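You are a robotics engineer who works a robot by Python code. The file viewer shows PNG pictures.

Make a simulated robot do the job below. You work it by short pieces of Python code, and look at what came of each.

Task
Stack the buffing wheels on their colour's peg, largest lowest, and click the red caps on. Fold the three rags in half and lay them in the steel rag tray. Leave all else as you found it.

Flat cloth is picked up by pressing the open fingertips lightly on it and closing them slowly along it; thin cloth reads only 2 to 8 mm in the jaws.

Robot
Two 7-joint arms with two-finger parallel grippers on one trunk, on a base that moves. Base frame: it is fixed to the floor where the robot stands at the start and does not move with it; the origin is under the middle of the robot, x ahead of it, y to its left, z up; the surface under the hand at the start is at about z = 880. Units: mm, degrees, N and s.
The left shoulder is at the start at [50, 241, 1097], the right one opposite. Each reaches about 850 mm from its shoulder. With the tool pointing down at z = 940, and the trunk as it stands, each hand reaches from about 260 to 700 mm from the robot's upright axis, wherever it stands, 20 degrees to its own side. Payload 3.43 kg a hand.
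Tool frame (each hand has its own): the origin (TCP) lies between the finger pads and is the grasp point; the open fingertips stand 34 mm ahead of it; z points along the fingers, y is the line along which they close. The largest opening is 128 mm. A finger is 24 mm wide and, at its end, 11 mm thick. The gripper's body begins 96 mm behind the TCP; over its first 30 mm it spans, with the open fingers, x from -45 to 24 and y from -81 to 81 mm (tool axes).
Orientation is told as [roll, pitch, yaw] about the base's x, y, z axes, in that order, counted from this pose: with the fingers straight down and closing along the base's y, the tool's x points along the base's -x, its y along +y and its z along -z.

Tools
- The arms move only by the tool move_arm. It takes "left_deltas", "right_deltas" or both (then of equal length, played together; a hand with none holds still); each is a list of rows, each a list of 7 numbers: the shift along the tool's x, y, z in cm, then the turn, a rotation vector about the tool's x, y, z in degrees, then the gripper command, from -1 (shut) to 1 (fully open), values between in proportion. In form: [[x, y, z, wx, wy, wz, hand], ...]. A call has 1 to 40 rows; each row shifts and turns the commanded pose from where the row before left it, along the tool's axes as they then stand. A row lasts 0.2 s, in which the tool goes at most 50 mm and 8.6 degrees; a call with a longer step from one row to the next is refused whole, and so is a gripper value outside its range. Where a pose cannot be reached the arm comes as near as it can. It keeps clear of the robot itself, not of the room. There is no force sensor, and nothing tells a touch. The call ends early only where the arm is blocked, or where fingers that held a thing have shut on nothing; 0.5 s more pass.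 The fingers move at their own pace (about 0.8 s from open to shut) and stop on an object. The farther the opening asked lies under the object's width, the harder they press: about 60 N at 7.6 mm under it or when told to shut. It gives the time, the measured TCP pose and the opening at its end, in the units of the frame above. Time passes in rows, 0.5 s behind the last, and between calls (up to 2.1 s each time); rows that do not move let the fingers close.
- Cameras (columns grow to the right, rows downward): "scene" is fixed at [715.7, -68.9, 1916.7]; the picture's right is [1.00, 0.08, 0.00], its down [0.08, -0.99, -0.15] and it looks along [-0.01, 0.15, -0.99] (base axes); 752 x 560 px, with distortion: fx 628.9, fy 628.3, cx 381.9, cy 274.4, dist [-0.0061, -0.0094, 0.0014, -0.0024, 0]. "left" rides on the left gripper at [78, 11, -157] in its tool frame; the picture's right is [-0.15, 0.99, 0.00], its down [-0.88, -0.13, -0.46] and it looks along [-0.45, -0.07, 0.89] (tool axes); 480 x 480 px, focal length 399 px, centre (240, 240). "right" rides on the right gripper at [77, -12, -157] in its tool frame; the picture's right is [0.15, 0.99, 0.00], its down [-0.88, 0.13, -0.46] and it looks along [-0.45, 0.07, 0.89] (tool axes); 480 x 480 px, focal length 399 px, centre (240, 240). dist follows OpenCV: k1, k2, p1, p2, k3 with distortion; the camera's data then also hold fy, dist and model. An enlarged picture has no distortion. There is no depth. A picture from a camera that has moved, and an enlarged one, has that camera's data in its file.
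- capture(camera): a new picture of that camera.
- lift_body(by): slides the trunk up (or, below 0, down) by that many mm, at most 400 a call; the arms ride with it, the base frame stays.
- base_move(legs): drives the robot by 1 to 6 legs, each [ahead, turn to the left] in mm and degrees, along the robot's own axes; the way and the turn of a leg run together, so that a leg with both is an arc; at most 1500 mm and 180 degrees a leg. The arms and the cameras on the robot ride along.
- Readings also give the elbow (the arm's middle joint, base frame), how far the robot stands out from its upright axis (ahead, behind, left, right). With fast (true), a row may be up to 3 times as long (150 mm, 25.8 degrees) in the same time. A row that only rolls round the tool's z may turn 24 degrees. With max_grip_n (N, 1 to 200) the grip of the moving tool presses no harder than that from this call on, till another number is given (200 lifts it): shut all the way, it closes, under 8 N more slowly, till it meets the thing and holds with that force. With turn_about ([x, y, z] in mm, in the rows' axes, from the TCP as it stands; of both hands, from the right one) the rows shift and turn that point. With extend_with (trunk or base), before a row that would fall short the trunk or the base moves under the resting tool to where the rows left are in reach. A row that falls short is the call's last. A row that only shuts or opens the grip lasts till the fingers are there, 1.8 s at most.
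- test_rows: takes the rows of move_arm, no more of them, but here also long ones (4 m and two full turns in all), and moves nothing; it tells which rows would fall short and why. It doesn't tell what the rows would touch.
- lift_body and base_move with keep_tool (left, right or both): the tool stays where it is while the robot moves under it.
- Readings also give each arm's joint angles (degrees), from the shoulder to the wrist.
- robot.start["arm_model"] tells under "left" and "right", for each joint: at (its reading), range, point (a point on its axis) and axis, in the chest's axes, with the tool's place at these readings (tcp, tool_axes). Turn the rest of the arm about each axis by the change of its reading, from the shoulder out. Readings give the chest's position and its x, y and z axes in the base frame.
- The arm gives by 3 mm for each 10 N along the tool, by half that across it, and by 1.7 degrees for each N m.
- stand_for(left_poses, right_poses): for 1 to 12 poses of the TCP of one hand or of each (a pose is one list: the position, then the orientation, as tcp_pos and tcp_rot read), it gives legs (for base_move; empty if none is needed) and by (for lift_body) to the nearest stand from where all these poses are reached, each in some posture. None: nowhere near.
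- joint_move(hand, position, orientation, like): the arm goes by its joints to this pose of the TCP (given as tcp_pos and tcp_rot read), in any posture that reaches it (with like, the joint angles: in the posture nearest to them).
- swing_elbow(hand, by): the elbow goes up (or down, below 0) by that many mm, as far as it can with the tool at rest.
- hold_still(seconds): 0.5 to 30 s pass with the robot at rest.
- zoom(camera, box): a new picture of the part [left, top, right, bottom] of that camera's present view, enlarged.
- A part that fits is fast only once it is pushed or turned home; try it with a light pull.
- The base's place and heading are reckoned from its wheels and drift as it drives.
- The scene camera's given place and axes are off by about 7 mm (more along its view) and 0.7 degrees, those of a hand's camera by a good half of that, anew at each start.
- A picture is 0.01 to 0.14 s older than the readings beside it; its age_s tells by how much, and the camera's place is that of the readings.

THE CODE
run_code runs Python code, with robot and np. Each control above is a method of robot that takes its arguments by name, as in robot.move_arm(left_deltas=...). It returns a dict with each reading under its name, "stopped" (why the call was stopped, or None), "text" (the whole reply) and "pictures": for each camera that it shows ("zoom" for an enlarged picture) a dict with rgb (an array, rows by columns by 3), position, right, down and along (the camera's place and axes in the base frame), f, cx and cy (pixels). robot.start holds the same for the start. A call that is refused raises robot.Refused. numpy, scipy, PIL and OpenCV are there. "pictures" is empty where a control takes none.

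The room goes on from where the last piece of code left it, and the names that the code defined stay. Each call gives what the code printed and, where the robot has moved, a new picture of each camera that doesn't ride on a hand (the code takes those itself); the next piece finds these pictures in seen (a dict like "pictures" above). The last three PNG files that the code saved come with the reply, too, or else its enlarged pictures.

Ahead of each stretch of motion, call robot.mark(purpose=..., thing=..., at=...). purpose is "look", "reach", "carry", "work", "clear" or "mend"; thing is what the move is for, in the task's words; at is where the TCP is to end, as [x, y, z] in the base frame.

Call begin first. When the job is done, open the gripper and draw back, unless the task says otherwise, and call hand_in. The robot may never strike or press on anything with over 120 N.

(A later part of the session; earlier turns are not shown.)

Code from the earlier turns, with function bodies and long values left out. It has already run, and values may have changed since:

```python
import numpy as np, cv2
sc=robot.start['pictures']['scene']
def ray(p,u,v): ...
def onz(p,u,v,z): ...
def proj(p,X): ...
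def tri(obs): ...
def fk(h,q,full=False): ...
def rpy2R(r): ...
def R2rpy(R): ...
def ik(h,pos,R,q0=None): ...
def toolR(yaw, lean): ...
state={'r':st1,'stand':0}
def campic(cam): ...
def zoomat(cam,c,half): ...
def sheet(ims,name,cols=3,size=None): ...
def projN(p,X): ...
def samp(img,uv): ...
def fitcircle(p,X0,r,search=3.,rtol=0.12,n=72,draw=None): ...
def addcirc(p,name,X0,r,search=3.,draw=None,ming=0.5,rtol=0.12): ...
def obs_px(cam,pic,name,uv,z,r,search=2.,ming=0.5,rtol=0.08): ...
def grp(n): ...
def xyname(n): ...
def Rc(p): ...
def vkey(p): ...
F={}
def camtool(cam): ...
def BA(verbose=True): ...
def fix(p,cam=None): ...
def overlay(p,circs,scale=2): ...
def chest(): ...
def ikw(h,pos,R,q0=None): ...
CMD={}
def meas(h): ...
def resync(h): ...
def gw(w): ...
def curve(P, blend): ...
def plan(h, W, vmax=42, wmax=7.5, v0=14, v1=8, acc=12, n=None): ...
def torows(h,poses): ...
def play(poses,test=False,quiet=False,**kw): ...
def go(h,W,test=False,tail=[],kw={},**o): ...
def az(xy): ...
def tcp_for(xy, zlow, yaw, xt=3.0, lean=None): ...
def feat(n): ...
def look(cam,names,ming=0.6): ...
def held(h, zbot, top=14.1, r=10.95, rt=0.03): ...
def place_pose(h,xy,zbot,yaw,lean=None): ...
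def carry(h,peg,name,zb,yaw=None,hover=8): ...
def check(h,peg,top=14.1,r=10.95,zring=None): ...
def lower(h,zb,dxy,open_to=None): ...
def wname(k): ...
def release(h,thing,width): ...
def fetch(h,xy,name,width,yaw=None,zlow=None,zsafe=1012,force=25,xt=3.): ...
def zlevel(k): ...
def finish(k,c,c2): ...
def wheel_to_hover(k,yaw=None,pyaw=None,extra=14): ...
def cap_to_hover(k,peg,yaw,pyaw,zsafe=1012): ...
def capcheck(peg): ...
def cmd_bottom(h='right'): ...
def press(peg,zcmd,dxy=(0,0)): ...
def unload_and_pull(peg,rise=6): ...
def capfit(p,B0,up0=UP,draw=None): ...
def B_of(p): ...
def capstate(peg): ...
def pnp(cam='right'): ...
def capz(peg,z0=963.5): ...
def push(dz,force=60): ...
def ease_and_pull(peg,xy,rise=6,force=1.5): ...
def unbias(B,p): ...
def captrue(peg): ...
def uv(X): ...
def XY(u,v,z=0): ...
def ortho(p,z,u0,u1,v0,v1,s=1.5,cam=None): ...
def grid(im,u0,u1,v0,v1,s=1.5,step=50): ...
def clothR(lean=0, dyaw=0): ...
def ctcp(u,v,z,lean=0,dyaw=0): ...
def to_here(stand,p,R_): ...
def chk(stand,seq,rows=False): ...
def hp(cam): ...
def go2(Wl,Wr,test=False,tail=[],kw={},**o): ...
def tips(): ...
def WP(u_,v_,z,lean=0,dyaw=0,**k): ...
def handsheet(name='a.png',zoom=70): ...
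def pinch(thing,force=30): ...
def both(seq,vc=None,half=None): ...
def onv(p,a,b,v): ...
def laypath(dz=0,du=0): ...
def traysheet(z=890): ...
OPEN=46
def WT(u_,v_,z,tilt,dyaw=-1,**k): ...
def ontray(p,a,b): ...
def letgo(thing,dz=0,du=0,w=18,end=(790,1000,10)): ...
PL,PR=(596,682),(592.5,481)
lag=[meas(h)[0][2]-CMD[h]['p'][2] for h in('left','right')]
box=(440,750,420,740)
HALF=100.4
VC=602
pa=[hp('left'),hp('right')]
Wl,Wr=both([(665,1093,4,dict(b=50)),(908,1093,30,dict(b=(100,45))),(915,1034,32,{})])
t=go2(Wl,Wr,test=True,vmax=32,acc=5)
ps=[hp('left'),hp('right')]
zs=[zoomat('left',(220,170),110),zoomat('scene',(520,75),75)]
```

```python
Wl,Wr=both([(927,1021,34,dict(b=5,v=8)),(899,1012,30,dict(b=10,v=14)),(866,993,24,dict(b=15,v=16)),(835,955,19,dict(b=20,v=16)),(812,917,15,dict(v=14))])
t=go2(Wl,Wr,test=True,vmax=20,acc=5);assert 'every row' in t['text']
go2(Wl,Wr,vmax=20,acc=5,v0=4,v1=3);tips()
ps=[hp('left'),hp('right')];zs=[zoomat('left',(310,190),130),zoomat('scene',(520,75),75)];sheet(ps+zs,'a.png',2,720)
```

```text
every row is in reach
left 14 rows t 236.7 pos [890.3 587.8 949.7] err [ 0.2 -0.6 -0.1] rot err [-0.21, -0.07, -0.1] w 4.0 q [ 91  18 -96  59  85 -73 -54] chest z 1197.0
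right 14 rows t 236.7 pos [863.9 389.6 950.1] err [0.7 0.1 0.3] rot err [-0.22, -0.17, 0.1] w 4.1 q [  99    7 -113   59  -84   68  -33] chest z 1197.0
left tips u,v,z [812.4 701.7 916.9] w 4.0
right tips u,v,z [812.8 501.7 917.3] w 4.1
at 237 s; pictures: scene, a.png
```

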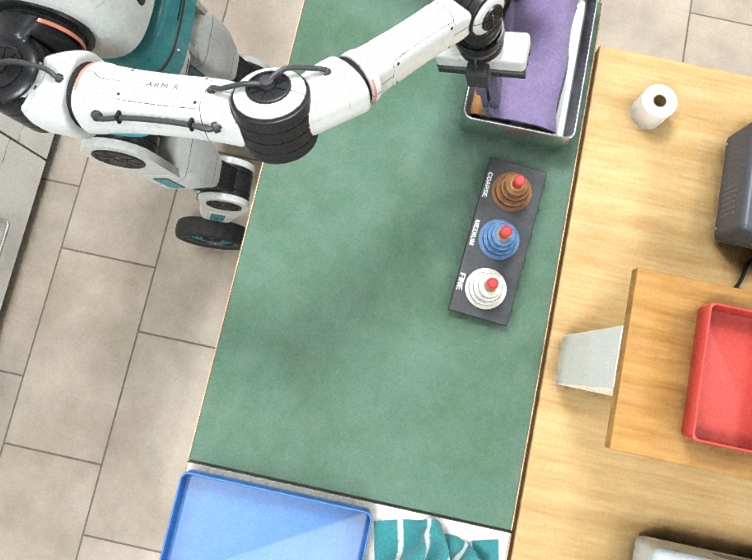

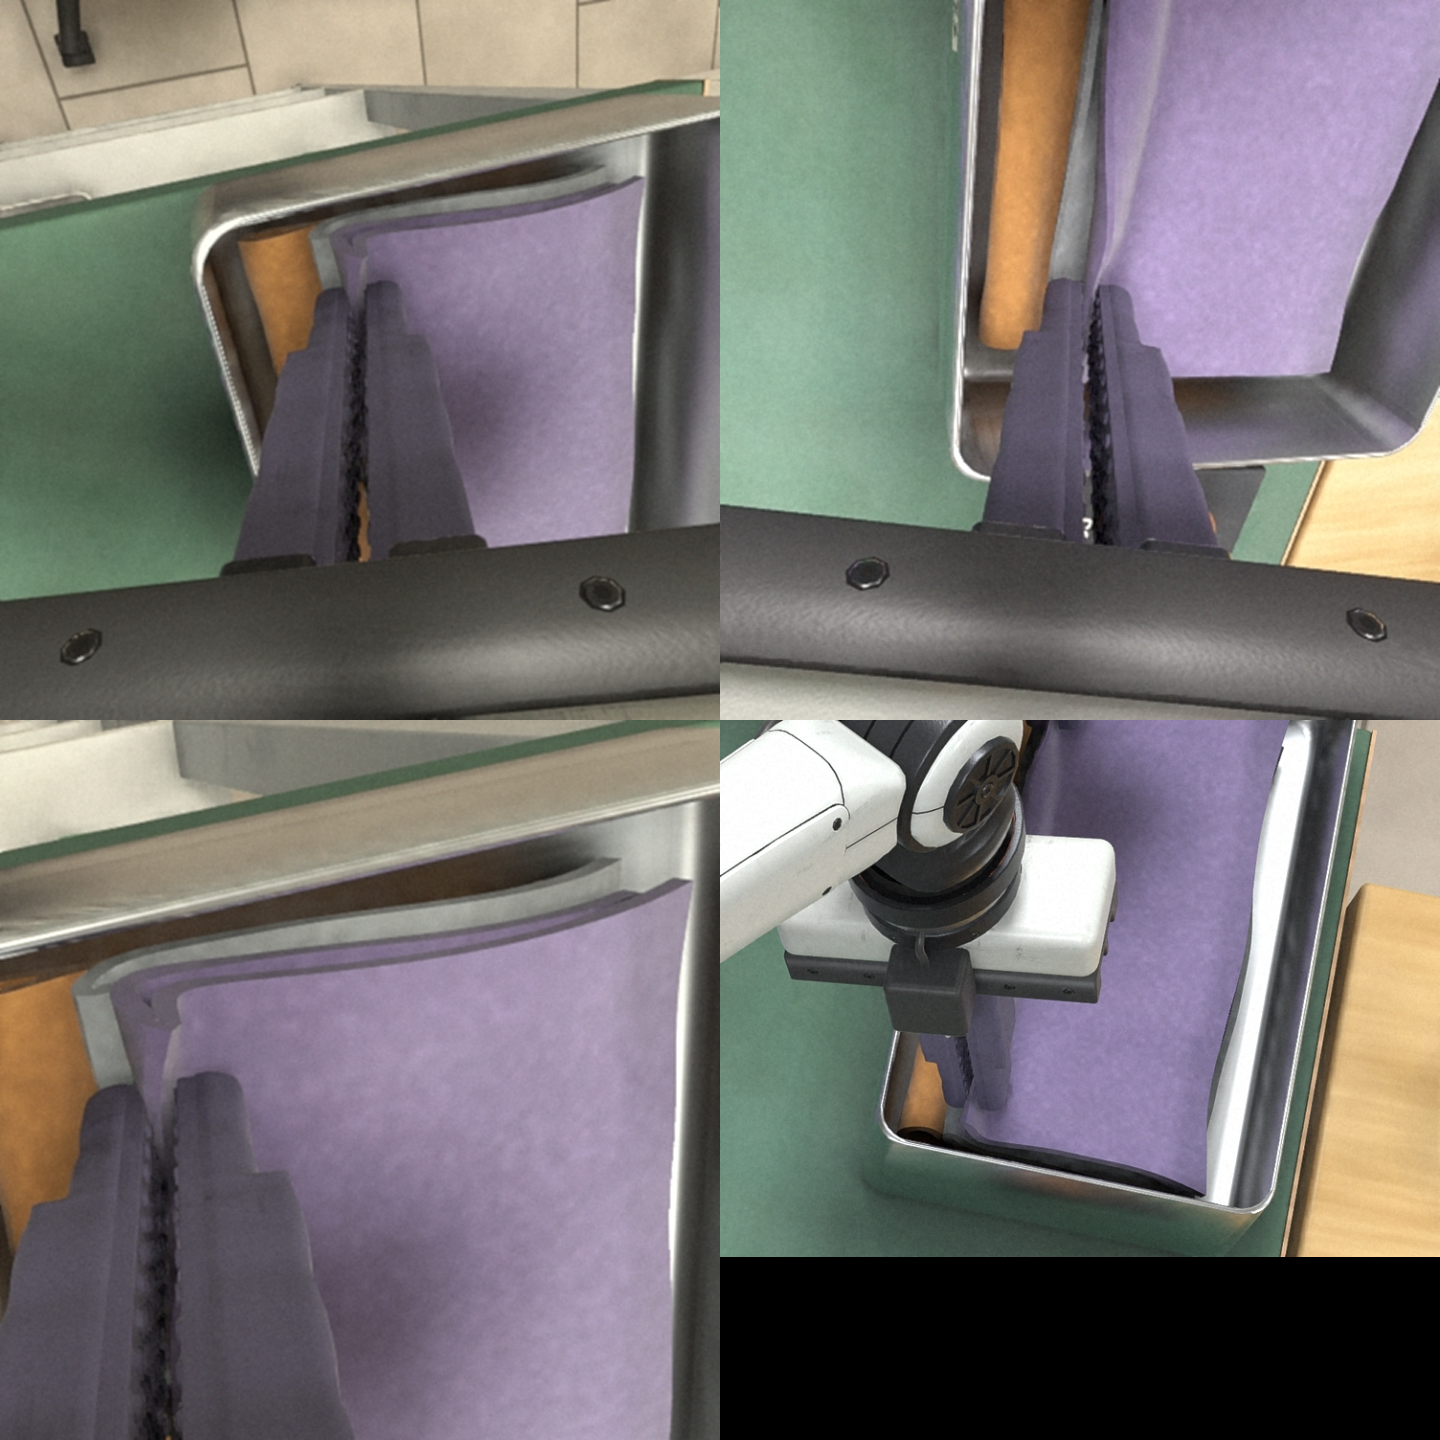

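```python
dz,du=22,-8
robot.mark(purpose='clear',thing='purple rag',at=ctcp(690,VC-HALF,1070,5)[0].tolist())
play({h:[dict(CMD[h],g=gw(18))] for h in('left','right')},quiet=True)
Wl,Wr=both([(812+du,901+dz,11,dict(b=5,v=7)),(806+du,925+dz,11,dict(b=10,v=14)),(790,1010,10,dict(b=30)),(690,1070,5,dict(g=1.0))])
t=go2(Wl,Wr,test=True,vmax=32,acc=8);assert 'every row' in t['text']
go2(Wl,Wr,vmax=32,acc=8,v0=4,v1=6);tips()
ps=[hp('left'),hp('right')];sz=zoomat('scene',(520,75),75);box=(750,970,440,765)
sheet([grid(ortho(x,908,*box,s=2.5),*box,s=2.5) for x in ps+[sz]],'b.png',3)
sheet(ps+[sz,zoomat('scene',(500,240),90)],'a.png',2,720)
```

```text
every row is in reach
left 12 rows t 240.4 pos [ 775.5  604.2 1103.4] err [ 0.5  0.2 -0.5] rot err [-0.01, -0.1, -0.1] w 128.0 q [108  28 -92  79 101 -96 -44] chest z 1196.2
right 12 rows t 240.4 pos [ 748.3  405.4 1103.7] err [ 0.3  0.4 -0.2] rot err [-0.21, -0.07, 0.1] w 128.0 q [ 117   14 -104   77  -68   88  -25] chest z 1196.2
left tips u,v,z [ 690.6  702.7 1069.5] w 128.0
right tips u,v,z [ 690.3  501.9 1069.8] w 128.0
at 240 s; pictures: scene, b.png, a.png
```

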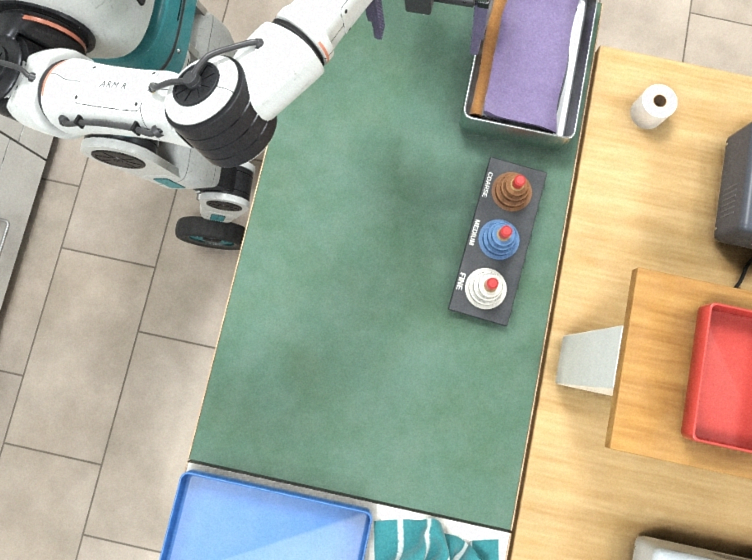

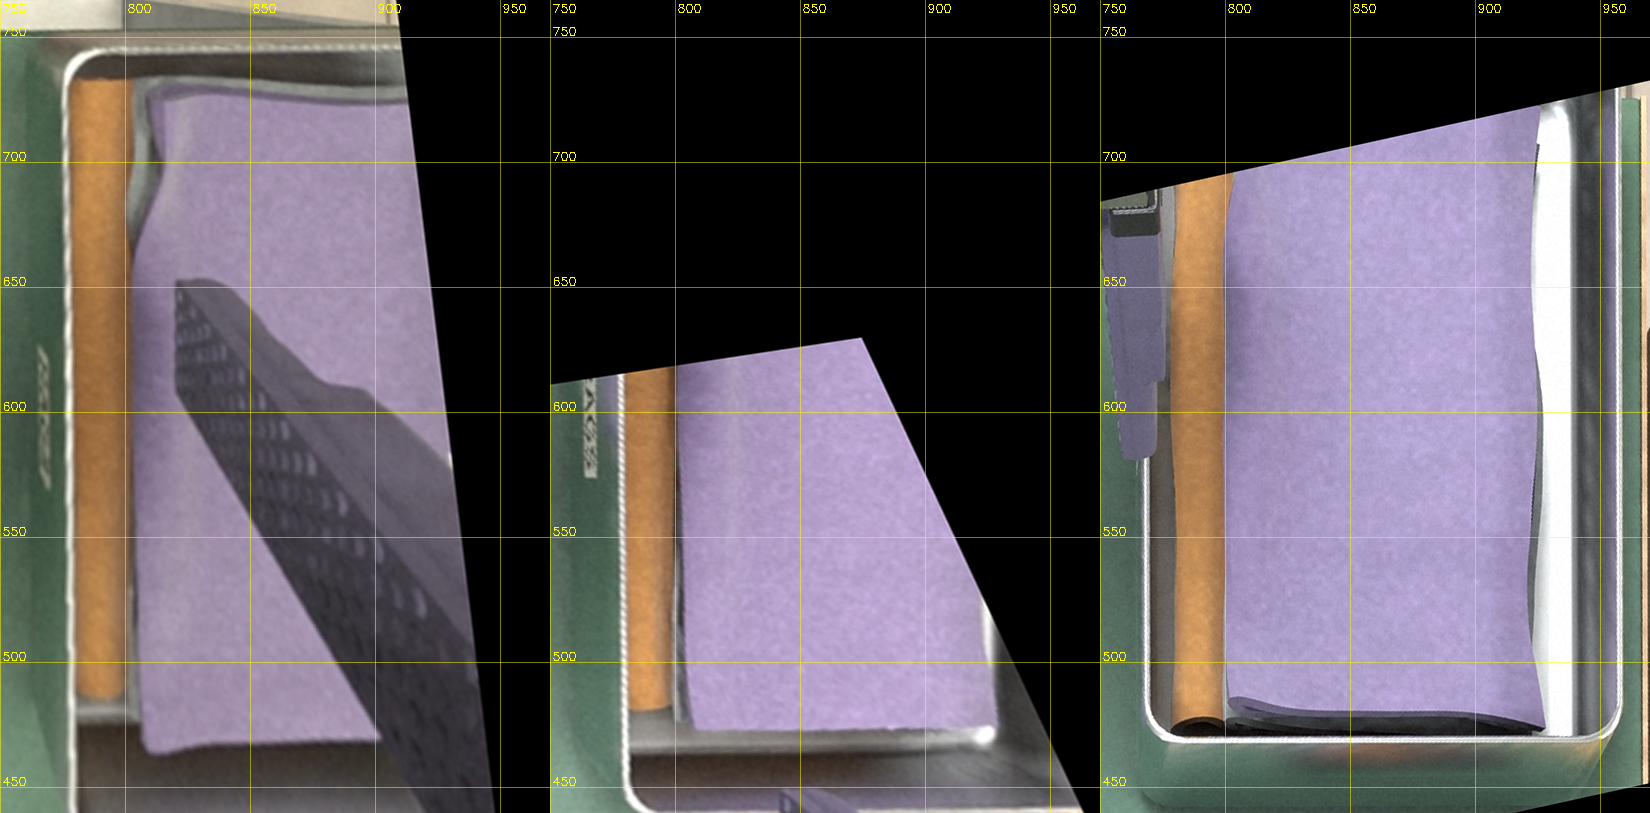

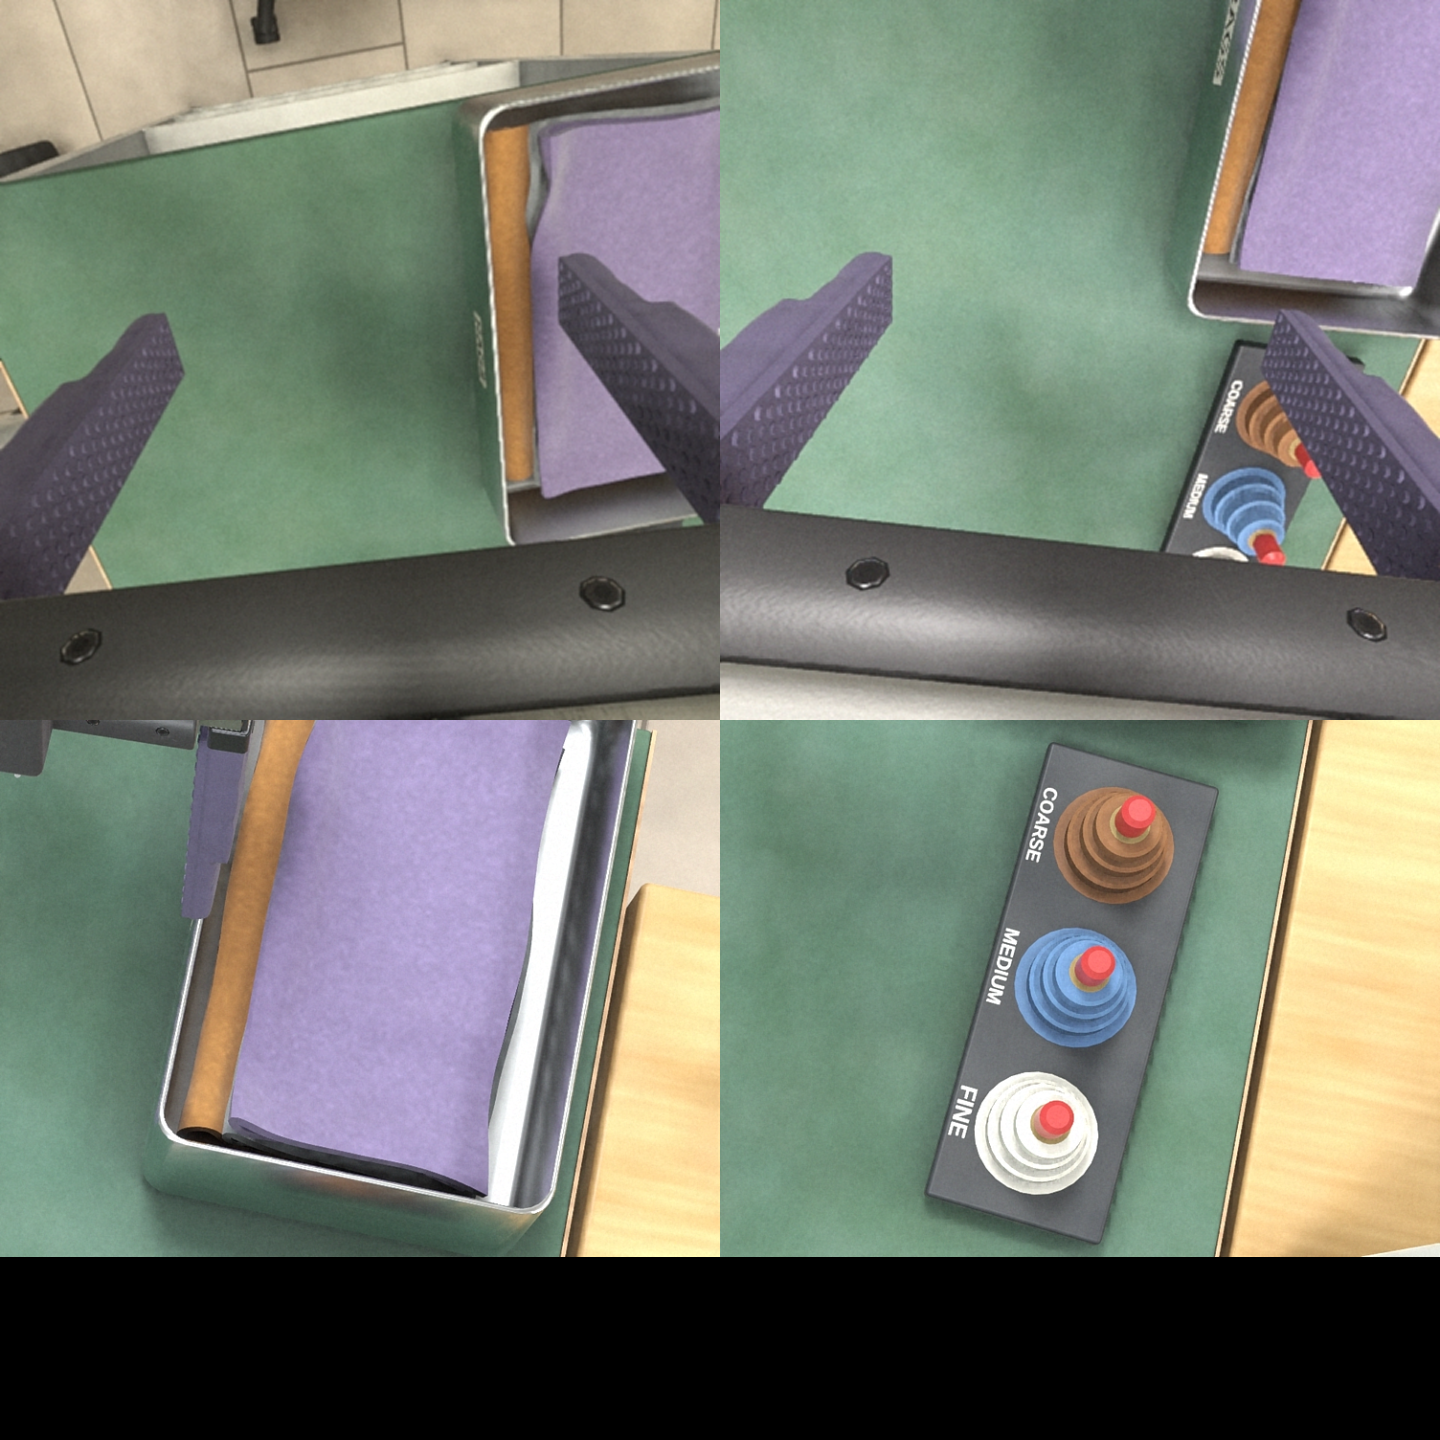

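```python
S=dict(campic('scene'),cam='scene')
for k in('pegW','pegBl','pegBr'):
    X=np.r_[F[k],962.9];p=zoomat('scene',proj(fix(S),X),47);c,rr,g=fitcircle(fix(p),X,6.03,1.5,rtol=.03)
    X2,r2=feat(k);c2,r2,g2=fitcircle(fix(p),X2,r2,2,rtol=.01)
    print(k,'cap off seat',np.round(c-X,2).tolist(),round(g,2),'board moved',np.round(c2-X2,2).tolist(),round(g2,2))
d=np.abs(cv2.GaussianBlur(S['rgb'].astype(float),(0,0),1)-cv2.GaussianBlur(sc['rgb'].astype(float),(0,0),1)).max(2)
sheet([S['rgb'],np.repeat(np.clip(d*3,0,255).astype(np.uint8)[...,None],3,2)],'a.png',2)
```

```text
pegW cap off seat [0.05, 0.04, 0.0] 1.0 board moved [0.05, 0.06, 0.0] 0.94
pegBl cap off seat [0.09, -0.07, 0.0] 1.0 board moved [0.08, -0.07, 0.0] 0.93
pegBr cap off seat [-0.01, 0.05, 0.0] 1.0 board moved [-0.01, 0.05, 0.0] 0.92
at 240 s; pictures: a.png
```

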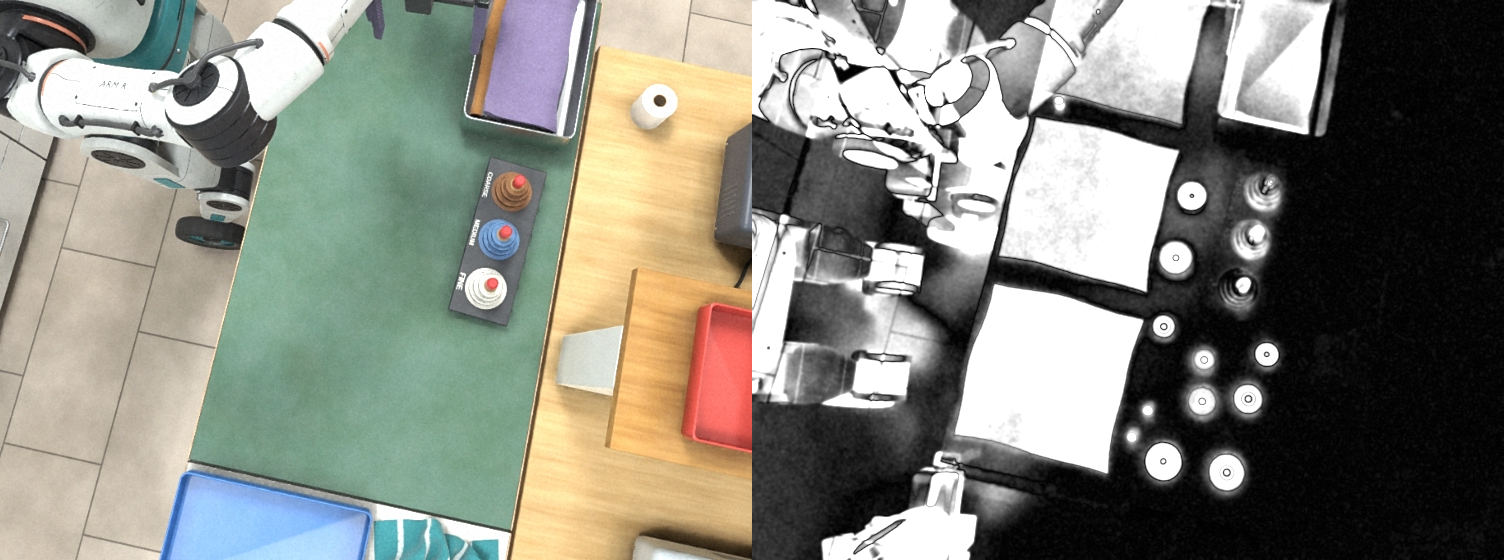

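Request:
hand_in()

```text
Handed in.
```

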